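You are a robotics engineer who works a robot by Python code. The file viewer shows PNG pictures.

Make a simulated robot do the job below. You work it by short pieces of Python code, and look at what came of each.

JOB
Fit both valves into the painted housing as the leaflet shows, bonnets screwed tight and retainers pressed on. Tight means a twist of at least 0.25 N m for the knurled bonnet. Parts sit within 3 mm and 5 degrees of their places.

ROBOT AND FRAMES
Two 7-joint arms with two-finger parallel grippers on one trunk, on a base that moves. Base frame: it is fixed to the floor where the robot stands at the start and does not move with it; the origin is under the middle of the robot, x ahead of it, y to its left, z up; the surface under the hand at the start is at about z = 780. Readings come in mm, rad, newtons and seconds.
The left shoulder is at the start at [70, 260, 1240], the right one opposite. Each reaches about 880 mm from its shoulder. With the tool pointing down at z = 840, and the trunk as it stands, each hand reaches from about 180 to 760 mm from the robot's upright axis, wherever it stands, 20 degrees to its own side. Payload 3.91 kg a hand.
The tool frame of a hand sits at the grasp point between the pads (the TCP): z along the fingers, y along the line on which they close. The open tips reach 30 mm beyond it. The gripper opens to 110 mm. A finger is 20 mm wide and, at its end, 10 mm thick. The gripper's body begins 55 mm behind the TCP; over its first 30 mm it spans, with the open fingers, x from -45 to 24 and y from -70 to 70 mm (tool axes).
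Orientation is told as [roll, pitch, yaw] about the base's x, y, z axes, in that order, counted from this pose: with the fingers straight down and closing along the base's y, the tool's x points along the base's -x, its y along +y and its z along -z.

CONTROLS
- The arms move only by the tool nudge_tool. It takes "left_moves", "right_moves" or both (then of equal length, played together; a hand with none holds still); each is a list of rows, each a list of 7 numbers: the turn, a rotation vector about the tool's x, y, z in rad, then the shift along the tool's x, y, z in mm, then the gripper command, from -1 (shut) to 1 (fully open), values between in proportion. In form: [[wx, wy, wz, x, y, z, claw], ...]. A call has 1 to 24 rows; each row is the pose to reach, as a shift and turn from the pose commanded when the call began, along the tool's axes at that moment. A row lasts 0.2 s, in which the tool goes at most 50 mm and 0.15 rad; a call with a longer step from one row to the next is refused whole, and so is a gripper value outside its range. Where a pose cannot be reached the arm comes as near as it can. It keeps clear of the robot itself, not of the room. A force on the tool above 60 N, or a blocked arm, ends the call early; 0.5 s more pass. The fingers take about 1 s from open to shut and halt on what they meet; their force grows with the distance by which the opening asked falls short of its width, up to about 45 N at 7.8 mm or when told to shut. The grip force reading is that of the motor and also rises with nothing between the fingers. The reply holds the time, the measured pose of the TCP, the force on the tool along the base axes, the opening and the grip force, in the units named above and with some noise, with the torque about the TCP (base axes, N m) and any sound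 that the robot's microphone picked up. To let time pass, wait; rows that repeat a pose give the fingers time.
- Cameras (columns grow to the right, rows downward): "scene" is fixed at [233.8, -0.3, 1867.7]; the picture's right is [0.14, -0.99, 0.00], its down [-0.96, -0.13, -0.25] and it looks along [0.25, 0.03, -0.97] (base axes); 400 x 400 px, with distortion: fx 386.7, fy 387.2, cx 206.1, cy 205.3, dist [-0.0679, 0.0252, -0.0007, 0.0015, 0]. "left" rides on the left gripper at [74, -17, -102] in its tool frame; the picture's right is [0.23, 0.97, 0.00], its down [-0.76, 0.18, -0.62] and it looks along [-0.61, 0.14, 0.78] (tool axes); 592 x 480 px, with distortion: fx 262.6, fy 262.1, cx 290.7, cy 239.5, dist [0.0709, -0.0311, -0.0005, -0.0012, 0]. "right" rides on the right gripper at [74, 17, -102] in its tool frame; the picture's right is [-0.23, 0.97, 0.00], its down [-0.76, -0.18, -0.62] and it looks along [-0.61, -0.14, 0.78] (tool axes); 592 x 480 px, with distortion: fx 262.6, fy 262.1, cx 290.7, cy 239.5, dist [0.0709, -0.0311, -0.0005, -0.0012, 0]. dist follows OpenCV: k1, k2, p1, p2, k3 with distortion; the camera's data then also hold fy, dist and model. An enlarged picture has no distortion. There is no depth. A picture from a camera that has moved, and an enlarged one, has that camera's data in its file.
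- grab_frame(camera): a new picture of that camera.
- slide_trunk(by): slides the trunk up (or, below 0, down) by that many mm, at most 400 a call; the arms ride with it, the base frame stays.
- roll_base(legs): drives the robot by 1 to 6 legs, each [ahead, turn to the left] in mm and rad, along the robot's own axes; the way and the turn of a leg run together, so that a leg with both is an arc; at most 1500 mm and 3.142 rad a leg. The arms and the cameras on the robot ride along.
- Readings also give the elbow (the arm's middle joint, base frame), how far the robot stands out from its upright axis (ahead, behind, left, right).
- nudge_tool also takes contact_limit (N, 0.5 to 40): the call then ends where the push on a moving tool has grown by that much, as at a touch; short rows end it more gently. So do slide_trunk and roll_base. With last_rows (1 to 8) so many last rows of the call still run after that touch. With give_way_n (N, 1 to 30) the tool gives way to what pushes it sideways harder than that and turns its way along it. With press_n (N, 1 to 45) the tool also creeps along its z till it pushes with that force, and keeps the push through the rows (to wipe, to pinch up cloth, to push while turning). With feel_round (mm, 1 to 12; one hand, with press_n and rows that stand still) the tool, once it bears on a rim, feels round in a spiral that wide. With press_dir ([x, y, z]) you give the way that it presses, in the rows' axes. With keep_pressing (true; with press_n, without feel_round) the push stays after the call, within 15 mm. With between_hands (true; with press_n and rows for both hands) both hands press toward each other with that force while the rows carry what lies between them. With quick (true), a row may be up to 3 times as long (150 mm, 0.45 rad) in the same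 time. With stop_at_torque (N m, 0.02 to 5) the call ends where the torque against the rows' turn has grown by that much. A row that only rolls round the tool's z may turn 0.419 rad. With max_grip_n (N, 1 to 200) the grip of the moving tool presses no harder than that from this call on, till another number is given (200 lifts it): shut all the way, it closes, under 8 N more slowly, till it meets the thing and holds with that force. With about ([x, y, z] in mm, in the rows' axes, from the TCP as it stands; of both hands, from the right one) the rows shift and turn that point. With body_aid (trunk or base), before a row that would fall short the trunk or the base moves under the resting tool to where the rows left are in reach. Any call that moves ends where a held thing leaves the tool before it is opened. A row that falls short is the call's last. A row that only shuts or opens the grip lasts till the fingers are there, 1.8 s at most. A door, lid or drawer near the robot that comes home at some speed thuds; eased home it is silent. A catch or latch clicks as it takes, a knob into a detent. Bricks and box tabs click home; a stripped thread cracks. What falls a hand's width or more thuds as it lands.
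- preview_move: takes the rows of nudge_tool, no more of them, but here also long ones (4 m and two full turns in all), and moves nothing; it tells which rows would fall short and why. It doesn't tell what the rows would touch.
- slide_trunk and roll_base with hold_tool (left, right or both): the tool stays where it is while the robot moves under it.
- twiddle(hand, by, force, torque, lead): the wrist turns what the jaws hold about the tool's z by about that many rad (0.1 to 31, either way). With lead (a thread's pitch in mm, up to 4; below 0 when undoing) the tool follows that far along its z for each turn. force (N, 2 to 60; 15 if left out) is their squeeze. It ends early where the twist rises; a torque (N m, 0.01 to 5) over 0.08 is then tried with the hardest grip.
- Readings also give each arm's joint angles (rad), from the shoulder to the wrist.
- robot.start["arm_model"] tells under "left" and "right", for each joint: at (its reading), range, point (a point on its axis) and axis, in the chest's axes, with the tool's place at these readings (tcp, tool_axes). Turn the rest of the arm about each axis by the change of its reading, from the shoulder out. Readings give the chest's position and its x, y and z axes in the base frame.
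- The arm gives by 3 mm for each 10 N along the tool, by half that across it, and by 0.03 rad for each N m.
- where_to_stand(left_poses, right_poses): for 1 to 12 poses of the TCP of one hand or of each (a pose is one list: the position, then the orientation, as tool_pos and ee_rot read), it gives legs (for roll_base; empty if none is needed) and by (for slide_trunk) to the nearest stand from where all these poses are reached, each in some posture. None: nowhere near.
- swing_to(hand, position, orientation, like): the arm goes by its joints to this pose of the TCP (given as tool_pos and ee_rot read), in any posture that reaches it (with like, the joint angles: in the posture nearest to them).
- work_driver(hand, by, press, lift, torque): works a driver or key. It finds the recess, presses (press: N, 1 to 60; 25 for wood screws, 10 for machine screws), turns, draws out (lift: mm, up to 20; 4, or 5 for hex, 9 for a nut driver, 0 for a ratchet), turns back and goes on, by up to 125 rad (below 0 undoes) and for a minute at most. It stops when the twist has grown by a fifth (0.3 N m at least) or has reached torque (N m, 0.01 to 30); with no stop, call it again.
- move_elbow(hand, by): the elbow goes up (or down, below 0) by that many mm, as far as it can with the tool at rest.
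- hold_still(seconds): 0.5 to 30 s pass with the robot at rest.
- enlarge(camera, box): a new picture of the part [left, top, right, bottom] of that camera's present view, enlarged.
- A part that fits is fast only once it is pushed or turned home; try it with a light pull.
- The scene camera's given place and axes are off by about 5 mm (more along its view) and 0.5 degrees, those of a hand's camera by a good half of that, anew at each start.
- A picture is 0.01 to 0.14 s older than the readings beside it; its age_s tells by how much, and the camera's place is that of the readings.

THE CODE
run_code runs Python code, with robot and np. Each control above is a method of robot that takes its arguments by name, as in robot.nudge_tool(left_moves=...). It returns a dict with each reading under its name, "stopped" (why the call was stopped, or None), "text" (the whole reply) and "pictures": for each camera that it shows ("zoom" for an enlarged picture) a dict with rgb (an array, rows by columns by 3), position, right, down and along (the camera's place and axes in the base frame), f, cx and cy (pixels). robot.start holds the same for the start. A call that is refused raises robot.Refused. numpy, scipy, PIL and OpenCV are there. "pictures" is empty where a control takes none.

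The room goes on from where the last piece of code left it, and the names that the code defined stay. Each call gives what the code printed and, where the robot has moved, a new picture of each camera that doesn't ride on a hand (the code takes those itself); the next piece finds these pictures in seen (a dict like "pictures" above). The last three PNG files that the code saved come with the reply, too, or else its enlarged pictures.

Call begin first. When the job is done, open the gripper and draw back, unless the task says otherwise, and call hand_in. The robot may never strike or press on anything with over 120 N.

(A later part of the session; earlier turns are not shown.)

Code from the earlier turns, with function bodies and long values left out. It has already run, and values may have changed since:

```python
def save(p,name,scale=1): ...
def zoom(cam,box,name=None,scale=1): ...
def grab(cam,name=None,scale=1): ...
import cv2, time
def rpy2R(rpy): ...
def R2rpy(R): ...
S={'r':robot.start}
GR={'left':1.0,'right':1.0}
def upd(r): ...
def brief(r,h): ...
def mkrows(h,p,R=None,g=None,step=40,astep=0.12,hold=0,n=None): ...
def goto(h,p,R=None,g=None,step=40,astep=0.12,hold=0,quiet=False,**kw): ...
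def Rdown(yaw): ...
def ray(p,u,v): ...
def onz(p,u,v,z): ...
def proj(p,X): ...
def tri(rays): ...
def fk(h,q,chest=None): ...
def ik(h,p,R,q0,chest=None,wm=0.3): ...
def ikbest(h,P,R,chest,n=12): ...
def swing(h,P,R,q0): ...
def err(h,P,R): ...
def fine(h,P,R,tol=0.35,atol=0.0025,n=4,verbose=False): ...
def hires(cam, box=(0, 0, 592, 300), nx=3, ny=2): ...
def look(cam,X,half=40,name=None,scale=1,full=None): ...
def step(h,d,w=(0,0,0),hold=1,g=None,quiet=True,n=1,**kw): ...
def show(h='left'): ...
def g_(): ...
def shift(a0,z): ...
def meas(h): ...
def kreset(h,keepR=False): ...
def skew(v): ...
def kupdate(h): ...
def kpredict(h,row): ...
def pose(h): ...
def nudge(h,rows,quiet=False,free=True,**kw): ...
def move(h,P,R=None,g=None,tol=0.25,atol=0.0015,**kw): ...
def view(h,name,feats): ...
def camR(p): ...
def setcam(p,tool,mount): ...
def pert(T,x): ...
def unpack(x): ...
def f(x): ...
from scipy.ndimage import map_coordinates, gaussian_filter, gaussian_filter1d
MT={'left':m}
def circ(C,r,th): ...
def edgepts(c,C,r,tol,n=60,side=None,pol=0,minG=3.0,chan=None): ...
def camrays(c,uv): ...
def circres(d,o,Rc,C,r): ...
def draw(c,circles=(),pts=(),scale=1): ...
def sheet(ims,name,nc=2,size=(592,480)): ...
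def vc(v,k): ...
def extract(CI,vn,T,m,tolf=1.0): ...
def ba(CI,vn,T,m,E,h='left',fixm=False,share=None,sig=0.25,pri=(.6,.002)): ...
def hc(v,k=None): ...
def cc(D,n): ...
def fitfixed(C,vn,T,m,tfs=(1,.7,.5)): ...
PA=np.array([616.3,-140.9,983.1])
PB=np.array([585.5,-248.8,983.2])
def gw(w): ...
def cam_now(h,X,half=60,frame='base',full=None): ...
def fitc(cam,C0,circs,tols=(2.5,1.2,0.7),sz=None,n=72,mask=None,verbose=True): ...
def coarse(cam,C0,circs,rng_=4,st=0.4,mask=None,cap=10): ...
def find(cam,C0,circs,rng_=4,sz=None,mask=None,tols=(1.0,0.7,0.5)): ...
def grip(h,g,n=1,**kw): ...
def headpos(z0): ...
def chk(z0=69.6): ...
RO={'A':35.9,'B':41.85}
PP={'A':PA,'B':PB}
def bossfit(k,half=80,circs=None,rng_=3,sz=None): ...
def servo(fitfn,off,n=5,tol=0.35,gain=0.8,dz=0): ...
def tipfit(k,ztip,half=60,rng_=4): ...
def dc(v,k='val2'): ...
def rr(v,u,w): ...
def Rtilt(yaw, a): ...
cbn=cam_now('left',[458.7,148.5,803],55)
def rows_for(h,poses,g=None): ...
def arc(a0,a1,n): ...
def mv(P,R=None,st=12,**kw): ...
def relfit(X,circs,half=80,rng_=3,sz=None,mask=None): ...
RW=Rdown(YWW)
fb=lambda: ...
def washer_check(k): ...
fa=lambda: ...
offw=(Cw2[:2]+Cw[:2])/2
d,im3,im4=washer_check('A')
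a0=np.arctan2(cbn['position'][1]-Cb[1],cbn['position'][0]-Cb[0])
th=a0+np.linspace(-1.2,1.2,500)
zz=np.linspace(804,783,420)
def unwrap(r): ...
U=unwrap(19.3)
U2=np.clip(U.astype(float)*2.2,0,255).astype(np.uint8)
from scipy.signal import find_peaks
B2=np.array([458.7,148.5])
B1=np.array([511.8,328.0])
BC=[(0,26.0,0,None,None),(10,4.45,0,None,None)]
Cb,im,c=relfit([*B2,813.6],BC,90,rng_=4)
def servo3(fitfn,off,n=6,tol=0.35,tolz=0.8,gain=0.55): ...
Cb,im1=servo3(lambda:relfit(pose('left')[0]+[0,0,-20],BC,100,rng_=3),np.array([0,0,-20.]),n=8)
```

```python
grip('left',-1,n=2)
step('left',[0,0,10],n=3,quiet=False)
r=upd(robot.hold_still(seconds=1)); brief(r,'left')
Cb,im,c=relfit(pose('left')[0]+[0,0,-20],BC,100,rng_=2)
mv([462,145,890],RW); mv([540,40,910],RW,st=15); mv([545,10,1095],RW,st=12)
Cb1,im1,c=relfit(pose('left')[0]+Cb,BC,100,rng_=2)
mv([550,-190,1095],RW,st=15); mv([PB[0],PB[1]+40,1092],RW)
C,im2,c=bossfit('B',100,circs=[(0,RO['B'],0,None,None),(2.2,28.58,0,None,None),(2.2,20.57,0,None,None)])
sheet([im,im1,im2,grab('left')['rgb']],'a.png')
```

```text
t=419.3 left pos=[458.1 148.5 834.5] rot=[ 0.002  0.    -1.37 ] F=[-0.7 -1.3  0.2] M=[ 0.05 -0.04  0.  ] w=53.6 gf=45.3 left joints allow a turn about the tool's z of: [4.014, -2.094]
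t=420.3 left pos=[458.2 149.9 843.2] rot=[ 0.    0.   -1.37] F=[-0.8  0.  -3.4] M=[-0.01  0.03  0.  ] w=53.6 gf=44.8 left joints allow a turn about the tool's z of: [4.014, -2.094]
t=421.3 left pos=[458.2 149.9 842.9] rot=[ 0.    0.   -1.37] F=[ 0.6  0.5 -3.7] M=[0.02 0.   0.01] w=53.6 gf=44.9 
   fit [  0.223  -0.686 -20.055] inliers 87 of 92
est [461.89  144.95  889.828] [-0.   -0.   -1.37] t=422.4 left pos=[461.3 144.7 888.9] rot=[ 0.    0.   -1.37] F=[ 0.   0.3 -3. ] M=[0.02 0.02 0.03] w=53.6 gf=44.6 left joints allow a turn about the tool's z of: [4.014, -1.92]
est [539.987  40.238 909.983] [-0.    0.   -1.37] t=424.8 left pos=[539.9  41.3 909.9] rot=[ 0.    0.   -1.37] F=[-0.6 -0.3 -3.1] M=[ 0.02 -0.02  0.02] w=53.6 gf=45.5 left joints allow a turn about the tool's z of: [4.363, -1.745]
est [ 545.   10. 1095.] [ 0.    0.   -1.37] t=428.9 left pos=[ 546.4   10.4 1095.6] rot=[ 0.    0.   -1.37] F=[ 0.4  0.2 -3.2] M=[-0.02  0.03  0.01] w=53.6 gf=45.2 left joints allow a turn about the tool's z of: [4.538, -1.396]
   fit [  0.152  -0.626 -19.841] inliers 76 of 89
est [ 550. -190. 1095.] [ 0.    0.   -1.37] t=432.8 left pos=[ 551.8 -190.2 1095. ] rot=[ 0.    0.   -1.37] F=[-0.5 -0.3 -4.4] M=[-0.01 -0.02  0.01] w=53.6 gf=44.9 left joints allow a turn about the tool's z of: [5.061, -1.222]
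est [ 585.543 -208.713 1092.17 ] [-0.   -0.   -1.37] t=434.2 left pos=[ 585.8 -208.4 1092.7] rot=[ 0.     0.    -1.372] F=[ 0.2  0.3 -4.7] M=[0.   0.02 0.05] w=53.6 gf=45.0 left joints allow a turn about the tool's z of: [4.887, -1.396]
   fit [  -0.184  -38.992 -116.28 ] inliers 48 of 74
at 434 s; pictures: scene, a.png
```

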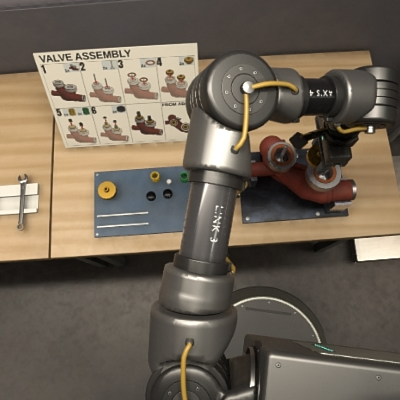

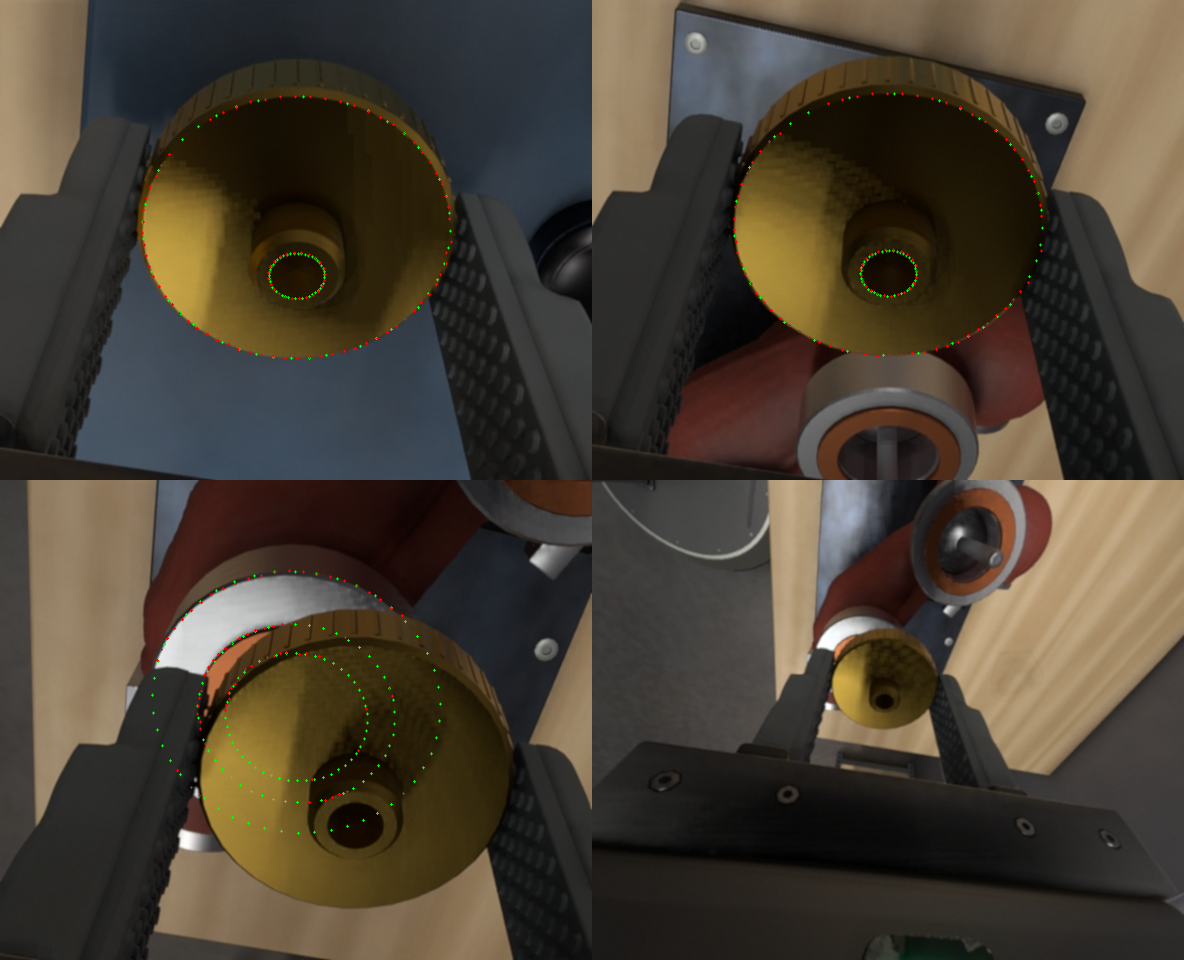

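```python
def heldmask(c,solids,margin=4):
    """solids: list of (centre,r) level circles whose hull hides things; the fingers are masked too"""
    H,W=c['rgb'].shape[:2]; M=np.zeros((H,W),np.uint8); th=np.linspace(0,2*np.pi,40)
    if solids:
        pts=np.vstack([proj(c,circ(C,r,th)) for C,r in solids]); cv2.fillConvexPoly(M,cv2.convexHull(pts.astype(np.float32)).astype(np.int32)[:,0],1)
    tR=pose('left')[1]; w=S['r']['left_gripper_width']/2
    for s_ in(-1,1):
        P=np.array([[x,s_*(w+y),z] for x in(-10.5,10.5) for y,z in((0,30),(10,30),(19,10),(0,-50),(25,-50))])@tR.T
        cv2.fillConvexPoly(M,cv2.convexHull(proj(c,P).astype(np.float32)).astype(np.int32)[:,0],1)
    M=cv2.dilate(M,np.ones((2*margin+1,2*margin+1),np.uint8))
    return lambda uv: M[np.clip(uv[:,1].astype(int),0,H-1),np.clip(uv[:,0].astype(int),0,W-1)]==0
def seatfit(k,solids,half=90,circs=None,rng_=3,sz=1.0):
    tp,tR=pose('left'); full=grab('left'); tool=(np.zeros(3),tR); fc=setcam(full,tool,MT['left']); c=setcam(look('left',PP[k]-tp,half,full=fc),tool,MT['left'])
    d=WOFF[k]
    C,im=find(c,PP[k]-tp,circs or [(0,RO[k],0,None,None),(2.2,28.58,0,None,None),(2.2,20.57,0,None,None)],rng_=rng_,sz=sz,mask=heldmask(c,solids)); return C,im,c
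WOFF={'A':0,'B':0}
Cb=(Cb+Cb1)/2
sol=[(Cb,27.3),(Cb-[0,0,12.8],27.3),(Cb-[0,0,27.3],20)]
mv([PB[0]-Cb[0],PB[1]-Cb[1],1083.5],RW,st=8)
C,im=servo(lambda:seatfit('B',sol),Cb,n=6,tol=0.5,gain=0.55)
CA,imA,c=seatfit('A',sol,110,sz=2); print('via A',CA+PB-PA)
sheet([im,imA],'a.png')
```

```text
est [ 585.313 -248.144 1083.5  ] [ 0.    0.   -1.37] t=436.4 left pos=[ 587.2 -249.2 1081.8] rot=[ 0.    0.   -1.37] F=[-0.7 -0.1 -4.3] M=[-0.01 -0.01  0.04] w=53.6 gf=44.7 left joints allow a turn about the tool's z of: [5.061, -1.396]
   fit [  -0.908   -1.332 -106.921] inliers 99 of 122
   servo err [-1.095 -0.676] z -106.92
   fit [  -0.963   -1.433 -107.008] inliers 101 of 119
   servo err [-1.15  -0.777] z -107.01
   fit [  -0.001   -0.946 -107.733] inliers 101 of 122
   servo err [-0.188 -0.29 ] z -107.73
Traceback (most recent call last):
  File "code61", line 22, in <module>
    CA,imA,c=seatfit('A',sol,110,sz=2); print('via A',CA+PB-PA)
             ~~~~~~~^^^^^^^^^^^^^^^^^^
  File "code61", line 14, in seatfit
    tp,tR=pose('left'); full=grab('left'); tool=(np.zeros(3),tR); fc=setcam(full,tool,MT['left']); c=setcam(look('left',PP[k]-tp,half,full=fc),tool,MT['left'])
                                                                                                     ~~~~~~^^^^^^^^^^^^^^^^^^^^^^^^^^^^^^^^^^^^^^^^^^^^^^^^^^^^
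  File "code18", line 17, in setcam
    q=dict(p); Rc=tool[1]@mount[1]; q['position']=tool[0]+tool[1]@mount[0]; q['right'],q['down'],q['along']=Rc.T; return q
TypeError: 'NoneType' object is not iterable
at 438 s; pictures: scene, 868_zoom.png, 871_zoom.png, 874_zoom.png
```

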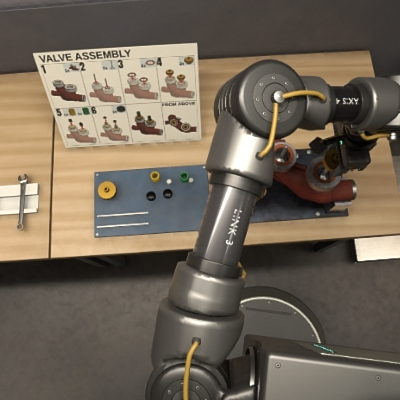

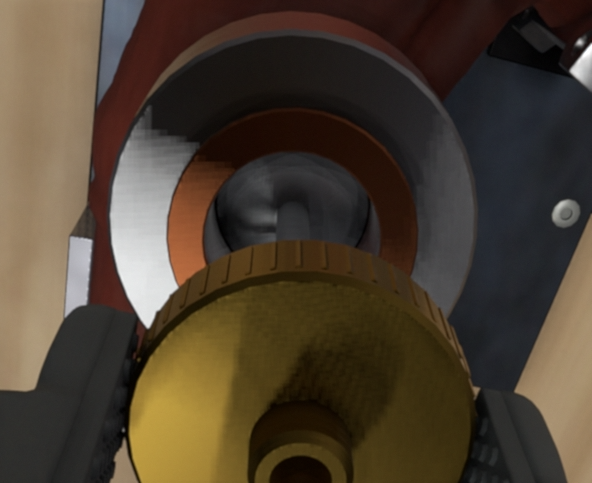

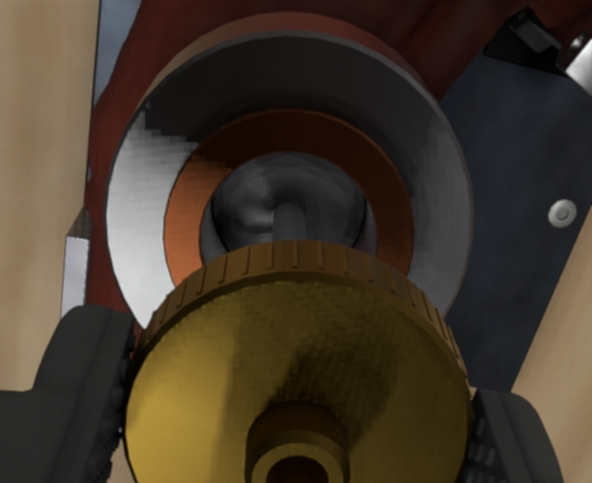

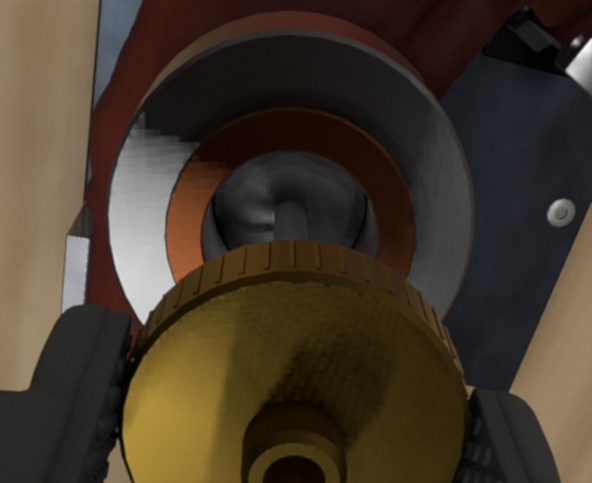

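```python
r=step('left',[0,0,-16],n=16,hold=0,quiet=False,contact_limit=3.5)
C,im,c=seatfit('B',sol); print('err',C[:2]-Cb[:2],'bottom above face',-C[2]-47.3)
ims=[im]
if not r['stopped']:
    r=step('left',[0.5*(C[0]-Cb[0]),0.5*(C[1]-Cb[1]),C[2]+47.3+7],n=20,hold=0,quiet=False,contact_limit=5)
    C,im,c=seatfit('B',sol,110); print('err',C[:2]-Cb[:2],'bottom above face',-C[2]-47.3); ims.append(im)
sheet(ims,'a.png')
```

```text
t=441.3 left pos=[ 584.4 -248.8 1067.2] rot=[ 0.    0.   -1.37] F=[ 0.3 -0.1 -3.8] M=[ 0.01 -0.01  0.  ] w=53.6 gf=45.1 left joints allow a turn about the tool's z of: [5.061, -1.396]
   fit [  0.198  -0.969 -92.261] inliers 90 of 114
err [ 0.011 -0.313] bottom above face 44.96128455955663
t=445.6 left pos=[ 585.1 -249.  1029.5] rot=[ 0.    0.   -1.37] F=[-0.2 -0.1 -4.1] M=[-0.01  0.   -0.03] w=53.6 gf=45.1 left joints allow a turn about the tool's z of: [5.061, -1.396]
   fit [  0.506   0.406 -54.036] inliers 42 of 66
err [0.319 1.062] bottom above face 6.735706860775778
at 446 s; pictures: scene, a.png
```

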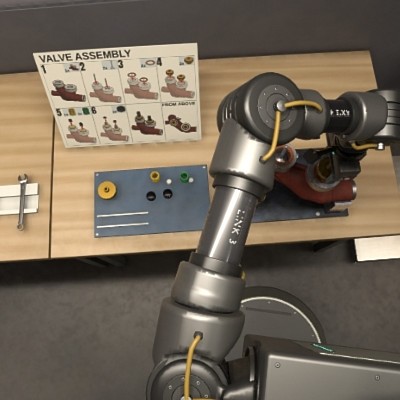

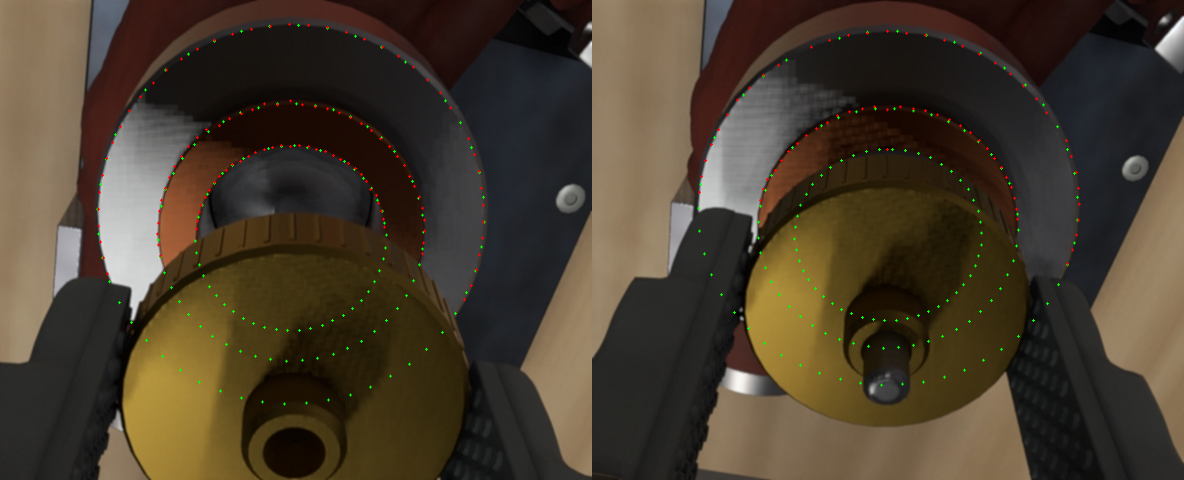

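```python
r=step('left',[0.2,0.4,-14],n=14,hold=0,quiet=False,contact_limit=5)
r=upd(robot.hold_still(seconds=0.6)); brief(r,'left')
C,im,c=seatfit('B',sol,115); print('err',C[:2]-Cb[:2],'bottom above face',-C[2]-47.3)
Cb2,im2,c=relfit(pose('left')[0]+Cb,BC[:1],100,rng_=2)
sheet([im,im2],'a.png')
```

```text
t=448.6 left pos=[ 585.1 -249.4 1018.8] rot=[ 0.002  0.    -1.37 ] F=[ 1.9  0.8 -4.9] M=[-0.02  0.01  0.05] w=53.6 gf=44.9 STOP: stopped in row 13 (left hand): the force on the tool changed by as much as was asked; the commanded pose now lies on the row's line, as far along as the tool got left joints allow a turn about the tool's z of: [4.887, -1.396] | stopped in row 13 (left hand): the force on the tool changed by as much as was asked; the commanded pose now lies on the row's line, as far along as the tool got
t=449.2 left pos=[ 585.1 -249.4 1018.8] rot=[ 0.002  0.    -1.37 ] F=[ 1.8  0.  -5.4] M=[-0.09  0.01 -0.01] w=53.6 gf=45.0 
   fit [  0.164  -0.144 -42.582] inliers 41 of 63
err [-0.023  0.512] bottom above face -4.717547407454354
   fit [  0.161  -0.625 -19.717] inliers 50 of 63
at 449 s; pictures: scene, a.png
```

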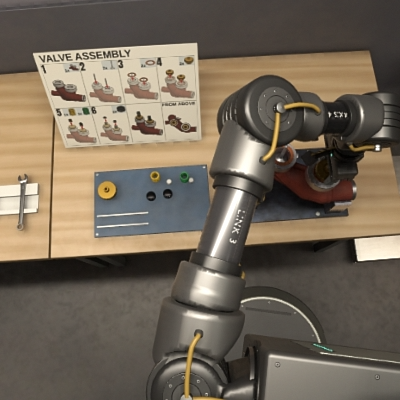

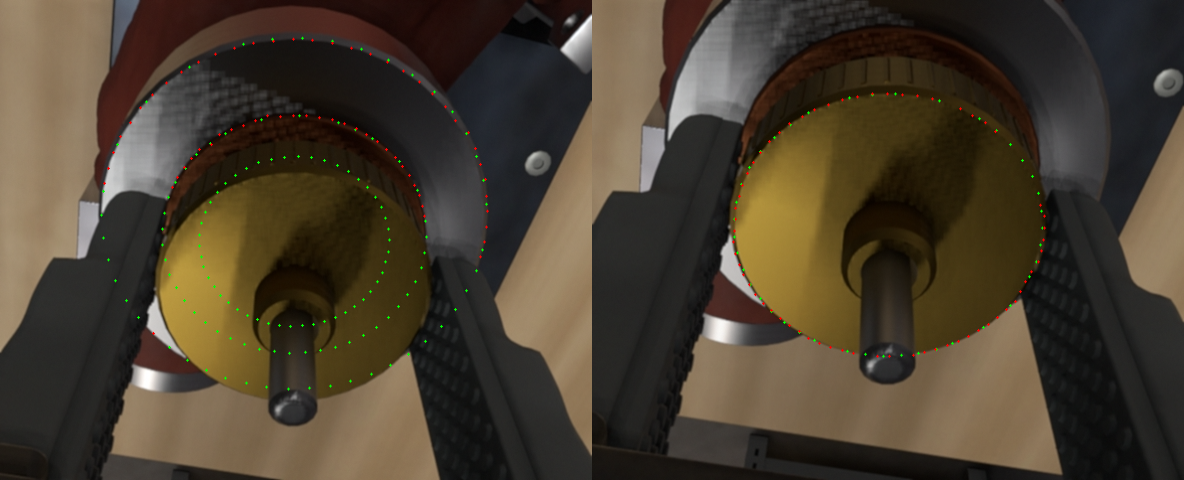

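```python
def turn(ang,n,lead=2.0,dz=0,**kw):
    rows=[[0,0,ang*(i+1)/n,0,0,dz+lead*ang*(i+1)/n/(2*np.pi),GR['left']] for i in range(n)]
    return nudge('left',rows+[rows[-1]]*2,free=False,**kw)
for i in range(3):
    r=turn(1.2,8,dz=1.0 if i==0 else 0,stop_at_torque=0.2)
    if r['stopped']: break
C,im,c=seatfit('B',sol,115); print('err',C[:2],'bottom above face',-C[2]-47.3)
Cb2,im2,c=relfit(pose('left')[0]+[0,0,-20],BC[:1],100,rng_=2)
sheet([im,im2],'a.png')
```

```text
t=451.4 left pos=[ 584.7 -249.2 1016.4] rot=[ 0.001  0.003 -2.57 ] F=[ 2.5 -0.5  0.4] M=[0.06 0.   0.  ] w=53.6 gf=45.4 left joints allow a turn about the tool's z of: [3.84, -2.618]
t=453.7 left pos=[ 585.8 -249.2 1018.2] rot=[0.003 0.005 2.507] F=[ 4.  -3.1 -2.4] M=[ 0.17 -0.13  0.08] w=53.6 gf=45.7 left joints allow a turn about the tool's z of: [2.618, -3.84]
t=455.8 left pos=[ 585.3 -249.3 1017.8] rot=[0.001 0.006 1.313] F=[ 1.2 -2.2 -0.5] M=[ 0.02 -0.04  0.03] w=53.6 gf=44.6 left joints allow a turn about the tool's z of: [1.396, -5.061]
   fit [ -0.118   0.206 -41.393] inliers 41 of 59
err [-0.118  0.206] bottom above face -5.907173184423208
   fit [  0.244   0.531 -19.684] inliers 44 of 61
at 456 s; pictures: scene, a.png
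```

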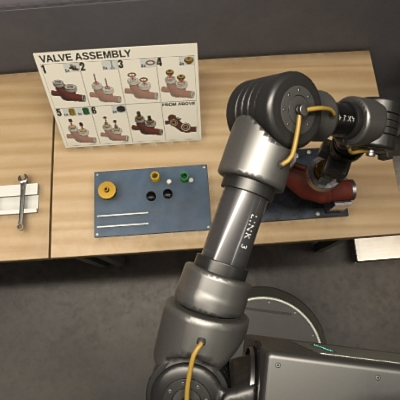

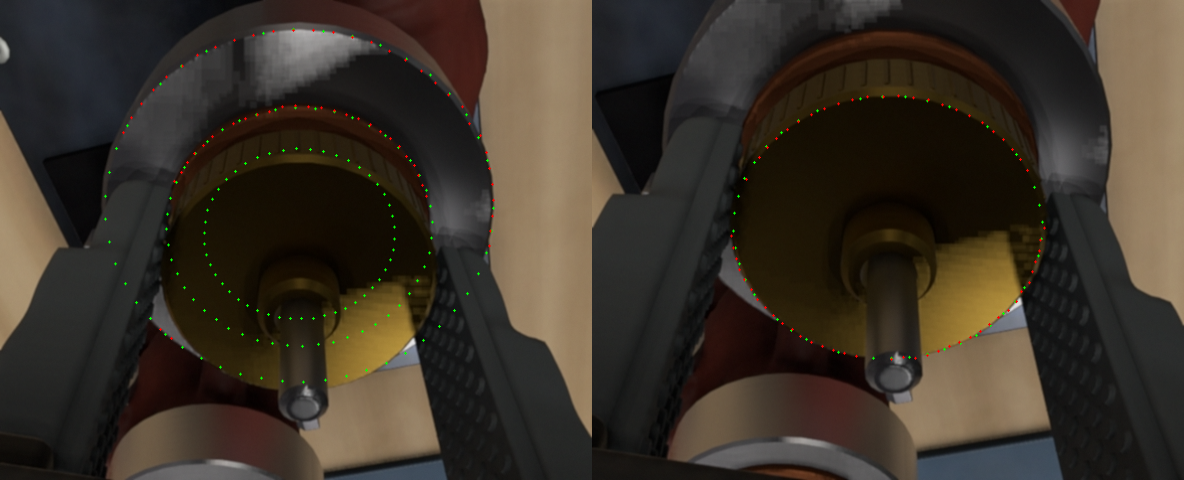

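```python
r=upd(robot.twiddle(hand='left',by=12.0,force=20,lead=2.0)); brief(r,'left'); kreset('left'); GR['left']=gw(r['left_gripper_width']); print(r['left_joint angles'])
def bonstate(k):
    Cb2,im2,c=relfit(pose('left')[0]+[0,0,-20],BC[:1],100,rng_=3)
    so=[(Cb2,27.3),(Cb2-[0,0,12.8],27.3)]
    C,im,c=seatfit(k,so,125,circs=[(0,RO[k],0,None,None),(2.2,28.58,0,None,None)]); print('bonnet top over face',Cb2-C); return im,im2
sheet(list(bonstate('B')),'a.png')
```

```text
t=501.1 left pos=[ 586.2 -249.7 1012.7] rot=[0.007 0.009 1.868] F=[-0.5 -0.4 -0.2] M=[0.   0.03 0.01] w=68.8 gf=0.1 fingers rolled: 12.008 | strokes: 5
[1.628, -0.035, -1.876, 1.374, -1.269, 0.12, -1.428]
   fit [ -0.603   0.544 -19.585] inliers 53 of 68
   fit [ -0.607   0.249 -37.988] inliers 45 of 67
bonnet top over face [ 0.003  0.295 18.404]
at 501 s; pictures: scene, a.png
```

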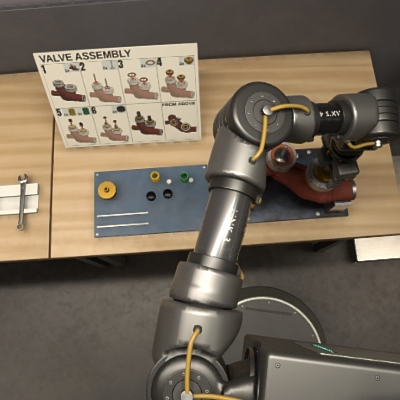

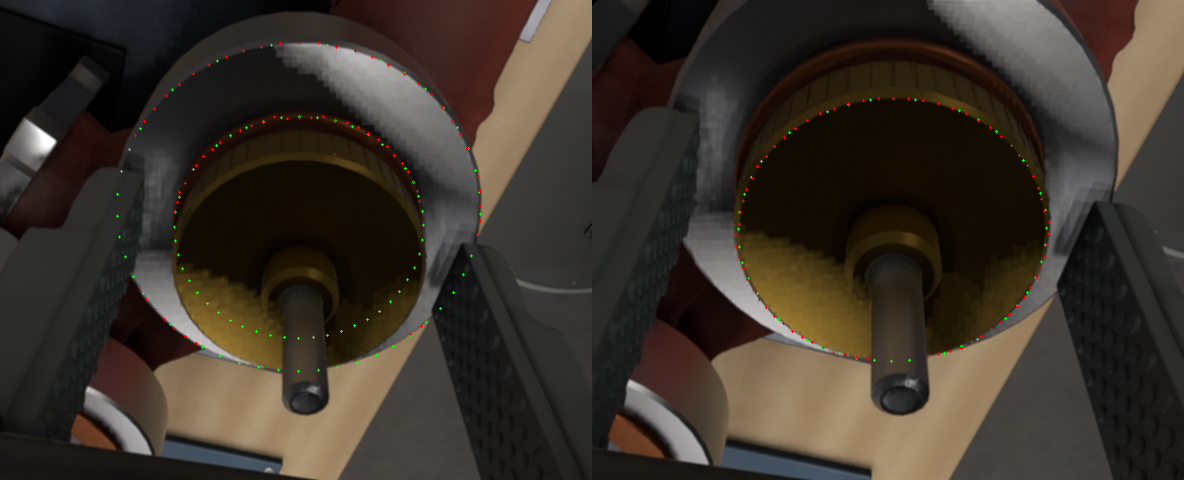

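```python
r=upd(robot.twiddle(hand='left',by=15.0,force=20,lead=2.0,torque=0.45)); brief(r,'left'); kreset('left'); GR['left']=gw(r['left_gripper_width']); print(r['left_joint angles'])
sheet(list(bonstate('B')),'a.png')
```

```text
t=535.8 left pos=[ 585.1 -248.1 1011.2] rot=[0.002 0.009 2.154] F=[ 0.6 -1.1  0.8] M=[-0.03 -0.01  0.02] w=67.8 gf=0.1 STOP: the twist at the wrist rose to the torque asked for fingers rolled: 6.528 | strokes: 5 | stopped: the twist at the wrist rose to the torque asked for
[1.573, -0.023, -1.789, 1.354, -1.349, 0.047, -1.178]
   fit [ -0.669  -0.478 -18.969] inliers 50 of 67
   fit [ -0.366  -0.735 -35.011] inliers 53 of 72
bonnet top over face [-0.303  0.257 16.042]
at 536 s; pictures: scene, a.png
```

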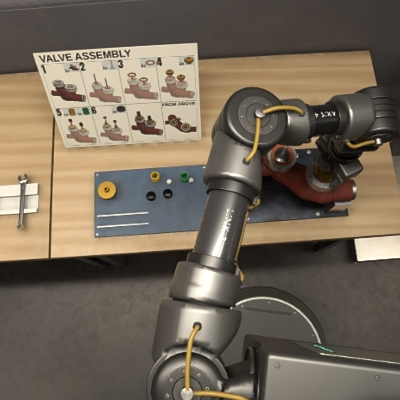

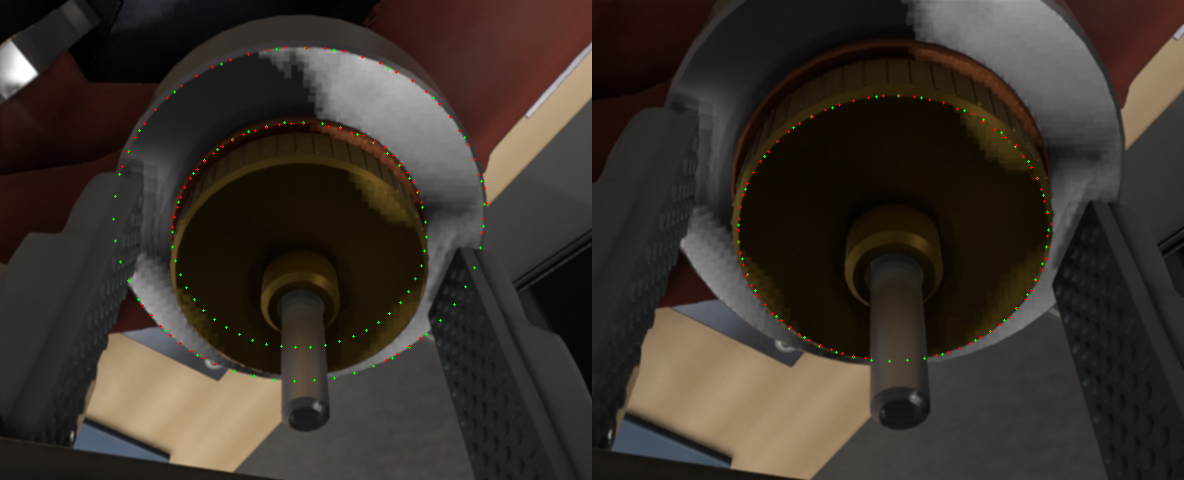

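```python
def torque_check(target=0.42,nmax=14,da=0.008):
    r=upd(robot.hold_still(seconds=0.6)); 
    grip('left',-1,n=3,max_grip_n=200); tot=0
    for i in range(nmax):
        r=nudge('left',[[0,0,da,0,0,0,-1]]*3,quiet=True,free=False); tot+=da
        print(round(tot,3),r['left_ee_rot'][2],np.array(r['left_moment']),np.array(r['left_wrist_force']),r['stopped'], 'heard' in r['text'])
        if r['left_moment'][2]>target or r['stopped']: break
    r=upd(robot.hold_still(seconds=1.5)); brief(r,'left')
    return tot
tot=torque_check()
```

```text
t=537.6 left pos=[ 584.8 -248.6 1011.1] rot=[0.003 0.009 2.153] F=[-0.7  1.3  0.2] M=[ 0.06 -0.05  0.01] w=51.9 gf=45.1 left joints allow a turn about the tool's z of: [2.269, -4.189]
0.008 2.153 [0.07 0.04 0.26] [-1.7  0.2  1. ] None False
0.016 2.151 [-0.24  0.01  0.43] [2.7 1.1 2.8] None False
t=540.5 left pos=[ 584.7 -248.6 1011.1] rot=[0.002 0.008 2.144] F=[3.3 1.5 1.3] M=[-0.34  0.06  0.26] w=51.9 gf=44.8
at 541 s; pictures: scene
```

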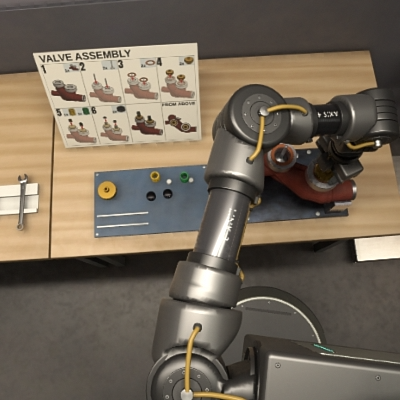

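```python
def more(target=0.55,nmax=10,da=0.008):
    for i in range(nmax):
        r=nudge('left',[[0,0,da,0,0,0,-1]]*3,quiet=True,free=False); m1=r['left_moment'][2]
        r2=upd(robot.hold_still(seconds=1.0))
        print(i,r2['left_ee_rot'][2],m1,np.array(r2['left_moment']),np.array(r2['left_wrist_force']),r2['left_gripper_width'],r['stopped'],'heard' in r['text']+r2['text'])
        if r2['left_moment'][2]>target or m1>target+0.2 or r['stopped']: break
more(0.45)
```

```text
0 2.137 0.58 [0.19 0.15 0.47] [ 0.7 -2.5  2.7] 51.9 None False
at 542 s; pictures: scene
```

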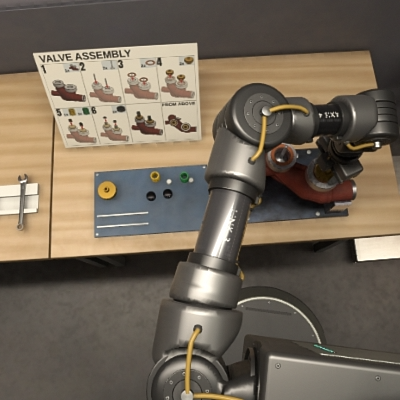

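```python
nudge('left',[[0,0,-0.008,0,0,0,-1]]*2,free=False)
grip('left',gw(68),n=2); kreset('left')
step('left',[0,0,75],n=5,quiet=False)
# wind the wrist back anticlockwise in free air
yaw_now=R2rpy(pose('left')[1])[2]-2*np.pi; print(yaw_now,S['r']['left_joint angles'])
mv([570,-200,1110],Rdown(-2.8),st=30)
mv([540,0,1100],RW,st=35); print(S['r']['left_joint angles'])
move('left',[*B1,1000],RW,g=gw(66))
mv([*B1,875],RW,st=30)
Cb,im,c=relfit([*B1,813.6],BC,90,rng_=4)
step('left',[Cb[0],Cb[1],Cb[2]+20.0],n=6,quiet=False,contact_limit=5)
Cb,im1=servo3(lambda:relfit(pose('left')[0]+[0,0,-20],BC,100,rng_=3),np.array([0,0,-20.]),n=6,tol=0.6,gain=0.5)
sheet([im,im1],'a.png')
```

```text
t=543.1 left pos=[ 584.7 -248.6 1011.1] rot=[0.002 0.008 2.137] F=[-0.4 -0.1  4.2] M=[ 0.17 -0.35  0.08] w=51.9 gf=45.0 left joints allow a turn about the tool's z of: [2.094, -4.189]
t=543.8 left pos=[ 584.9 -248.  1009.6] rot=[0.002 0.008 2.137] F=[-0.2 -0.2 -0.5] M=[ 0.02 -0.03  0.02] w=67.7 gf=0.0 left joints allow a turn about the tool's z of: [2.094, -4.189]
t=545.3 left pos=[ 585.9 -250.  1086.2] rot=[0.002 0.008 2.137] F=[ 0.  -0.4  0.4] M=[-0.01  0.01  0.01] w=67.7 gf=0.2 left joints allow a turn about the tool's z of: [2.269, -4.189]
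-4.146185662868888 [1.831, -0.037, -1.943, 1.466, -1.208, 0.295, -1.068]
est [ 570. -200. 1110.] [ 0.   0.  -2.8] t=549.3 left pos=[ 569.8 -200.2 1109.5] rot=[-0.002 -0.001 -2.802] F=[0.3 1.1 0.2] M=[0.   0.04 0.03] w=67.7 gf=0.0 left joints allow a turn about the tool's z of: [3.491, -2.618]
est [ 540.    0. 1100.] [ 0.    0.   -1.37] t=553.9 left pos=[ 539.6    0.2 1101.2] rot=[ 0.001 -0.003 -1.37 ] F=[ 1.  -0.2  0. ] M=[-0.01  0.01 -0.04] w=67.7 gf=0.1 left joints allow a turn about the tool's z of: [4.538, -1.396]
[1.934, 0.613, -2.016, 2.005, -1.239, 0.173, 1.553]
est [ 511.8  328.  1000. ] [ 0.    0.   -1.37] t=557.7 left pos=[ 510.7  326.9 1001.8] rot=[ 0.001 -0.001 -1.37 ] F=[-0.9  0.4 -0.4] M=[0.   0.02 0.01] w=66.0 gf=0.1 left joints allow a turn about the tool's z of: [3.491, -2.443]
est [511.8 328.  875. ] [ 0.    0.   -1.37] t=559.9 left pos=[512.2 327.3 875.2] rot=[ 0.001 -0.001 -1.37 ] F=[-0.7  0.9  0.3] M=[-0.03  0.01 -0.01] w=66.0 gf=0.0 left joints allow a turn about the tool's z of: [3.665, -2.618]
   fit [  0.083  -0.597 -61.278] inliers 87 of 94
t=562.2 left pos=[512.6 327.6 833.6] rot=[ 0.001 -0.001 -1.37 ] F=[-0.8 -0.1 -0.1] M=[ 0.   -0.01  0.  ] w=66.0 gf=0.1 left joints allow a turn about the tool's z of: [3.665, -2.793]
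   fit [ -0.204   1.307 -20.477] inliers 82 of 89
   servo err [-0.204  1.307 -0.477]
   fit [ -0.026   0.091 -20.047] inliers 78 of 87
   servo err [-0.026  0.091 -0.047]
at 563 s; pictures: scene, a.png
```

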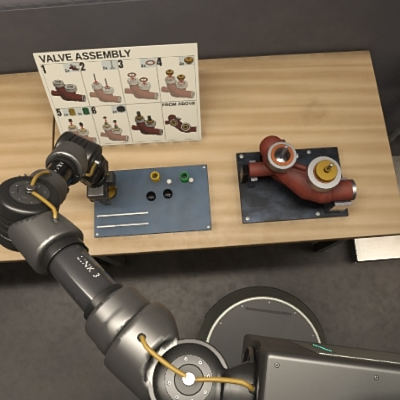

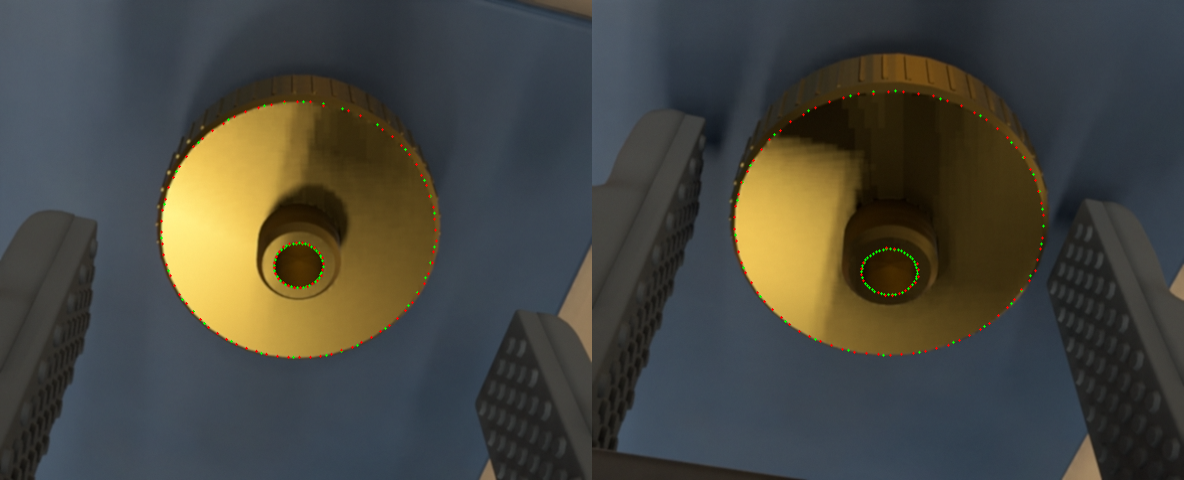

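```python
grip('left',-1,n=2)
step('left',[0,0,10],n=3,quiet=False)
r=upd(robot.hold_still(seconds=1)); brief(r,'left')
Cb,im,c=relfit(pose('left')[0]+[0,0,-20],BC,100,rng_=2)
mv([508,325,890],RW); mv([470,200,890],RW,st=15); mv([540,40,905],RW,st=15); mv([590,10,1095],RW,st=12)
Cb1,im1,c=relfit(pose('left')[0]+Cb,BC,100,rng_=2); Cb=(Cb+Cb1)/2
sol=[(Cb,27.3),(Cb-[0,0,12.8],27.3),(Cb-[0,0,27.3],20)]
mv([PA[0],PA[1],1095],RW,st=15); mv([PA[0]-Cb[0],PA[1]-Cb[1],1083.5],RW,st=8)
C,im2=servo(lambda:seatfit('A',sol,80),Cb+[0.25,0.2,0],n=6,tol=0.5,gain=0.55)
sheet([im1,im2],'a.png')
```

```text
t=564.4 left pos=[512.2 327.8 832.9] rot=[-0.001 -0.003 -1.37 ] F=[-0.4 -0.9 -0.5] M=[-0.02 -0.01  0.03] w=53.6 gf=44.9 left joints allow a turn about the tool's z of: [3.665, -2.793]
t=565.4 left pos=[514.  327.3 844.5] rot=[-0.001 -0.003 -1.37 ] F=[ 1.   0.5 -4.4] M=[-0.02  0.   -0.02] w=53.6 gf=45.4 left joints allow a turn about the tool's z of: [3.665, -2.793]
t=566.4 left pos=[513.9 327.3 844.3] rot=[-0.001 -0.003 -1.37 ] F=[-0.9  0.5 -4. ] M=[ 0.04  0.   -0.01] w=53.6 gf=45.1 
   fit [  0.091  -0.102 -20.286] inliers 79 of 85
est [508. 325. 890.] [ 0.    0.   -1.37] t=568.4 left pos=[509.  325.  890.3] rot=[-0.001 -0.003 -1.37 ] F=[-0.2  0.1 -4. ] M=[-0.01  0.01  0.  ] w=53.6 gf=45.0 left joints allow a turn about the tool's z of: [3.665, -2.618]
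est [469.902 199.883 890.121] [-0.   -0.   -1.37] t=570.8 left pos=[469.5 199.4 890.5] rot=[-0.001 -0.003 -1.37 ] F=[ 0.2 -0.6 -3. ] M=[0.   0.04 0.  ] w=53.6 gf=45.4 left joints allow a turn about the tool's z of: [3.84, -2.094]
est [540.  40. 905.] [ 0.    0.   -1.37] t=574.1 left pos=[540.3  40.3 905.7] rot=[-0.001 -0.001 -1.37 ] F=[ 0.4  0.1 -4.1] M=[-0.02  0.02 -0.04] w=53.6 gf=45.4 left joints allow a turn about the tool's z of: [4.363, -1.745]
est [ 590.078   10.141 1095.033] [-0.   -0.   -1.37] t=578.7 left pos=[ 590.3   10.6 1095.1] rot=[-0.001 -0.001 -1.37 ] F=[-0.1  0.2 -4.2] M=[ 0.   -0.03 -0.01] w=53.6 gf=44.3 left joints allow a turn about the tool's z of: [4.538, -1.571]
   fit [  0.057  -0.088 -20.326] inliers 81 of 90
est [ 616.3 -140.9 1095. ] [ 0.    0.   -1.37] t=582.2 left pos=[ 615.7 -142.2 1096. ] rot=[-0.001 -0.001 -1.37 ] F=[ 0.5 -1.3 -3.4] M=[-0.02 -0.01  0.03] w=53.6 gf=45.3 left joints allow a turn about the tool's z of: [4.712, -1.396]
est [ 616.226 -140.805 1083.5  ] [ 0.    0.   -1.37] t=583.4 left pos=[ 615.9 -139.7 1081.8] rot=[-0.001 -0.001 -1.37 ] F=[-0.3 -0.3 -3.5] M=[0.01 0.01 0.  ] w=53.6 gf=45.4 left joints allow a turn about the tool's z of: [4.712, -1.571]
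   fit [   1.069   -0.438 -106.015] inliers 91 of 122
   servo err [ 0.745 -0.543] z -106.02
   fit [   0.543    0.29  -106.607] inliers 90 of 124
   servo err [0.22  0.185] z -106.61
at 584 s; pictures: scene, a.png
```

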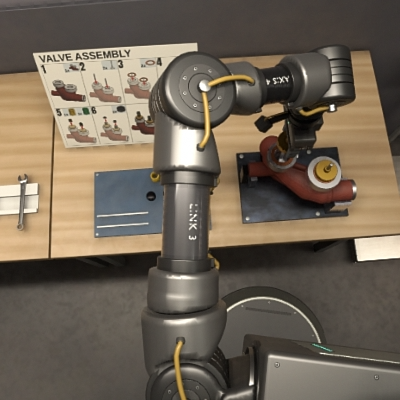

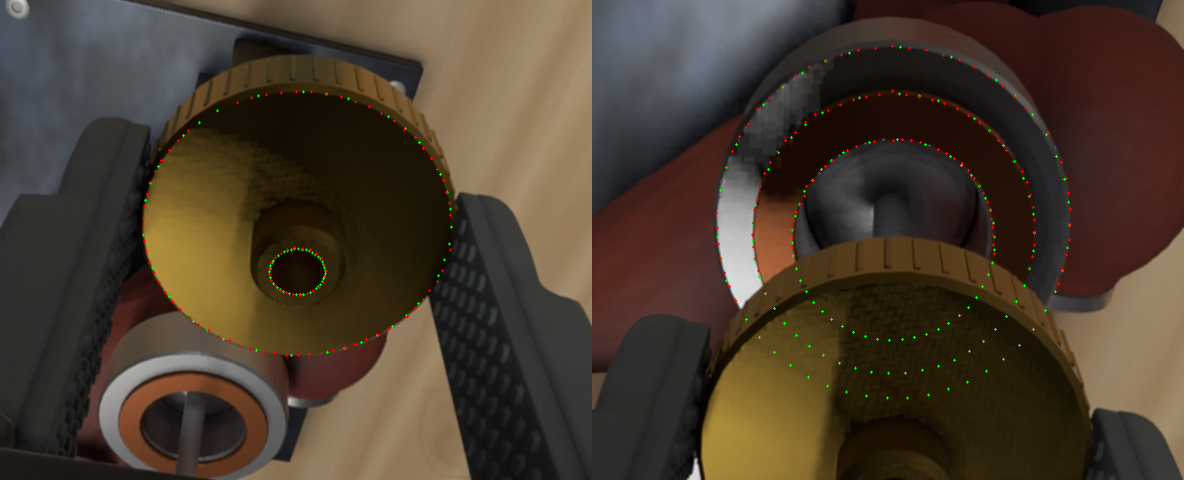

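```python
bot=-Cb[2]+27.3
r=step('left',[0,0,-15],n=15,hold=0,quiet=False,contact_limit=3.5)
C,im,c=seatfit('A',sol,85); print('err',C[:2]-Cb[:2],'bottom above face',-C[2]-bot)
ims=[im]
if not r['stopped']:
    r=step('left',[0.5*(C[0]-Cb[0]-.2),0.5*(C[1]-Cb[1]-.2),C[2]+bot+7],n=20,hold=0,quiet=False,contact_limit=5)
    C,im,c=seatfit('A',sol,100); print('err',C[:2]-Cb[:2],'bottom above face',-C[2]-bot); ims.append(im)
if not r['stopped']:
    r=step('left',[0.4*(C[0]-Cb[0]-.2),0.4*(C[1]-Cb[1]-.5),-14],n=14,hold=0,quiet=False,contact_limit=5)
    r=upd(robot.hold_still(seconds=0.6)); brief(r,'left')
    C,im,c=seatfit('A',sol,105); print('err',C[:2]-Cb[:2],'bottom above face',-C[2]-bot); ims.append(im)
sheet(ims,'a.png')
```

```text
t=587.4 left pos=[ 615.9 -142.8 1068.7] rot=[-0.001 -0.001 -1.37 ] F=[ 0.   0.6 -3.3] M=[-0.01 -0.02 -0.01] w=53.6 gf=45.1 left joints allow a turn about the tool's z of: [4.712, -1.571]
   fit [  0.418   1.343 -91.732] inliers 80 of 115
err [0.344 1.438] bottom above face 44.12566483989704
t=591.9 left pos=[ 617.2 -140.3 1030.3] rot=[-0.001 -0.001 -1.37 ] F=[-0.3 -0.3 -3.4] M=[-0.04  0.01 -0.01] w=53.6 gf=45.3 left joints allow a turn about the tool's z of: [4.712, -1.571]
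   fit [ -0.662   0.725 -55.065] inliers 49 of 68
err [-0.736  0.82 ] bottom above face 7.458657515646685
t=594.9 left pos=[ 616.4 -140.7 1018.5] rot=[-0.001 -0.001 -1.37 ] F=[2.3 1.1 0.2] M=[ 0.13 -0.01 -0.01] w=53.6 gf=44.7 left joints allow a turn about the tool's z of: [4.712, -1.571]
t=595.5 left pos=[ 616.4 -140.7 1018.5] rot=[-0.001 -0.001 -1.37 ] F=[2.4 0.9 0.9] M=[-0.08  0.06 -0.01] w=53.6 gf=44.5 
   fit [  0.091   1.018 -42.679] inliers 42 of 63
err [0.017 1.114] bottom above face -4.926871344038794
at 596 s; pictures: scene, a.png
```

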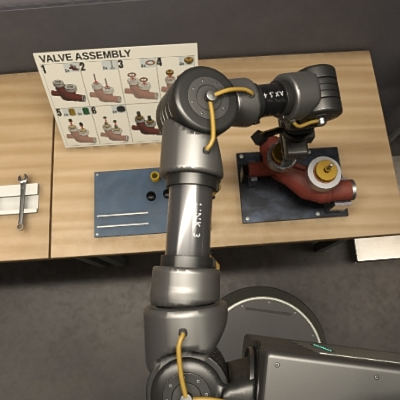

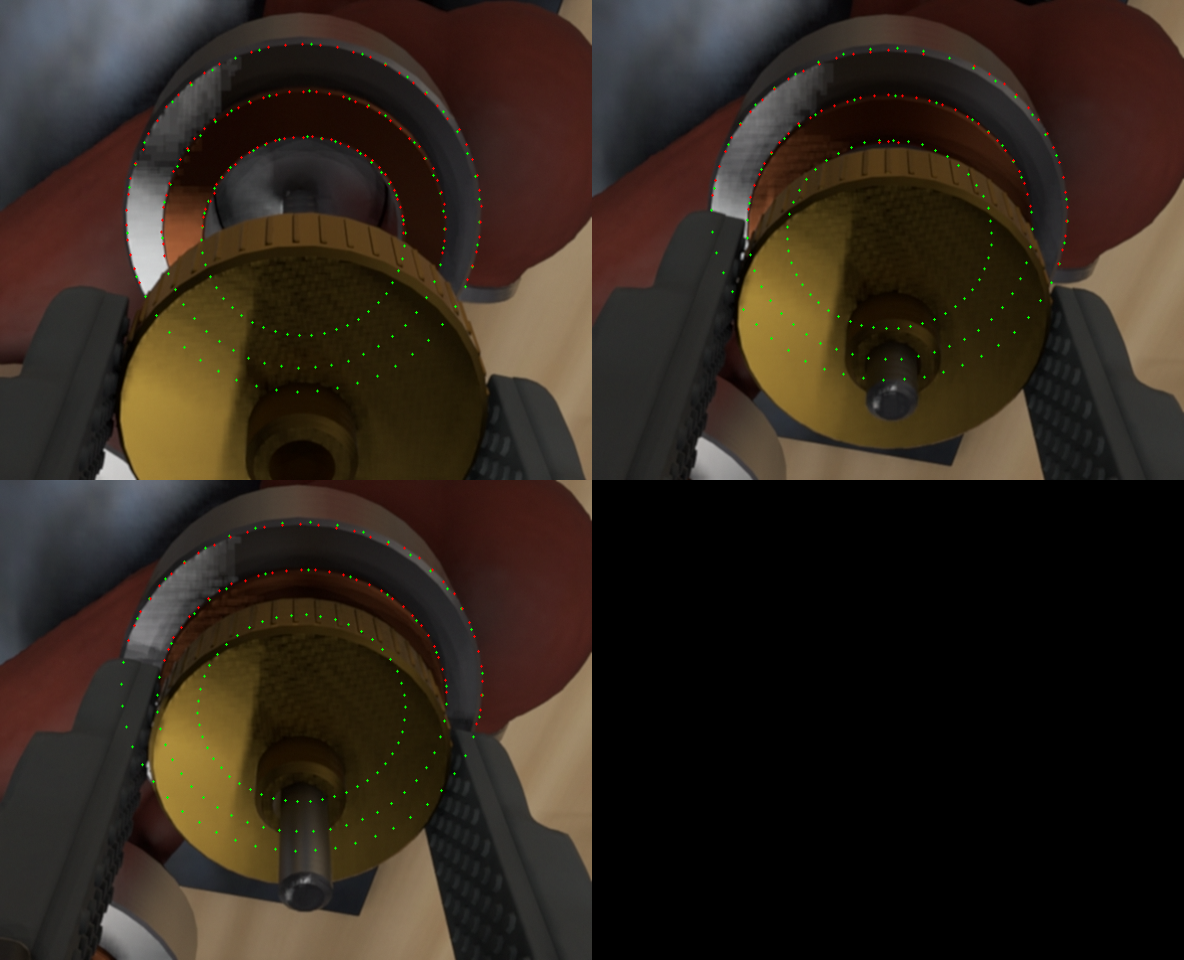

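```python
for i in range(3):
    r=turn(1.2,8,stop_at_torque=0.2)
    if r['stopped']: break
ims=list(bonstate('A'))
if not r['stopped']:
    r=upd(robot.twiddle(hand='left',by=12.0,force=20,lead=2.0)); brief(r,'left'); kreset('left'); GR['left']=gw(r['left_gripper_width']); print(r['left_joint angles'])
    ims+=list(bonstate('A'))
sheet(ims,'a.png')
```

```text
t=597.6 left pos=[ 616.1 -140.6 1018.2] rot=[-0.001  0.001 -2.571] F=[0.7 0.3 0.5] M=[ 0.04 -0.03  0.04] w=53.6 gf=45.5 left joints allow a turn about the tool's z of: [3.491, -2.793]
t=599.7 left pos=[ 616.1 -140.8 1018. ] rot=[-0.002  0.001  2.514] F=[1.9 0.1 2.5] M=[-0.03 -0.03  0.02] w=53.6 gf=45.0 left joints allow a turn about the tool's z of: [2.269, -4.014]
t=601.8 left pos=[ 616.3 -140.7 1017.6] rot=[0.001 0.    1.313] F=[0.1 0.4 3.7] M=[-0.14 -0.01  0.05] w=53.6 gf=43.9 left joints allow a turn about the tool's z of: [1.047, -5.236]
   fit [ -0.025   0.088 -20.401] inliers 55 of 65
   fit [  0.424  -0.967 -40.412] inliers 32 of 59
bonnet top over face [-0.449  1.055 20.011]
t=648.0 left pos=[ 616.8 -141.1 1013.1] rot=[-0.008 -0.006  1.881] F=[-0.1  0.5 -0.6] M=[-0.01 -0.02  0.01] w=68.8 gf=0.0 fingers rolled: 12.008 | strokes: 5
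[1.623, 0.199, -1.871, 1.447, -1.297, 0.079, -1.581]
   fit [ -0.327   0.978 -19.446] inliers 59 of 67
   fit [ -0.115   0.704 -38.217] inliers 52 of 67
bonnet top over face [-0.211  0.273 18.771]
at 648 s; pictures: scene, a.png
```

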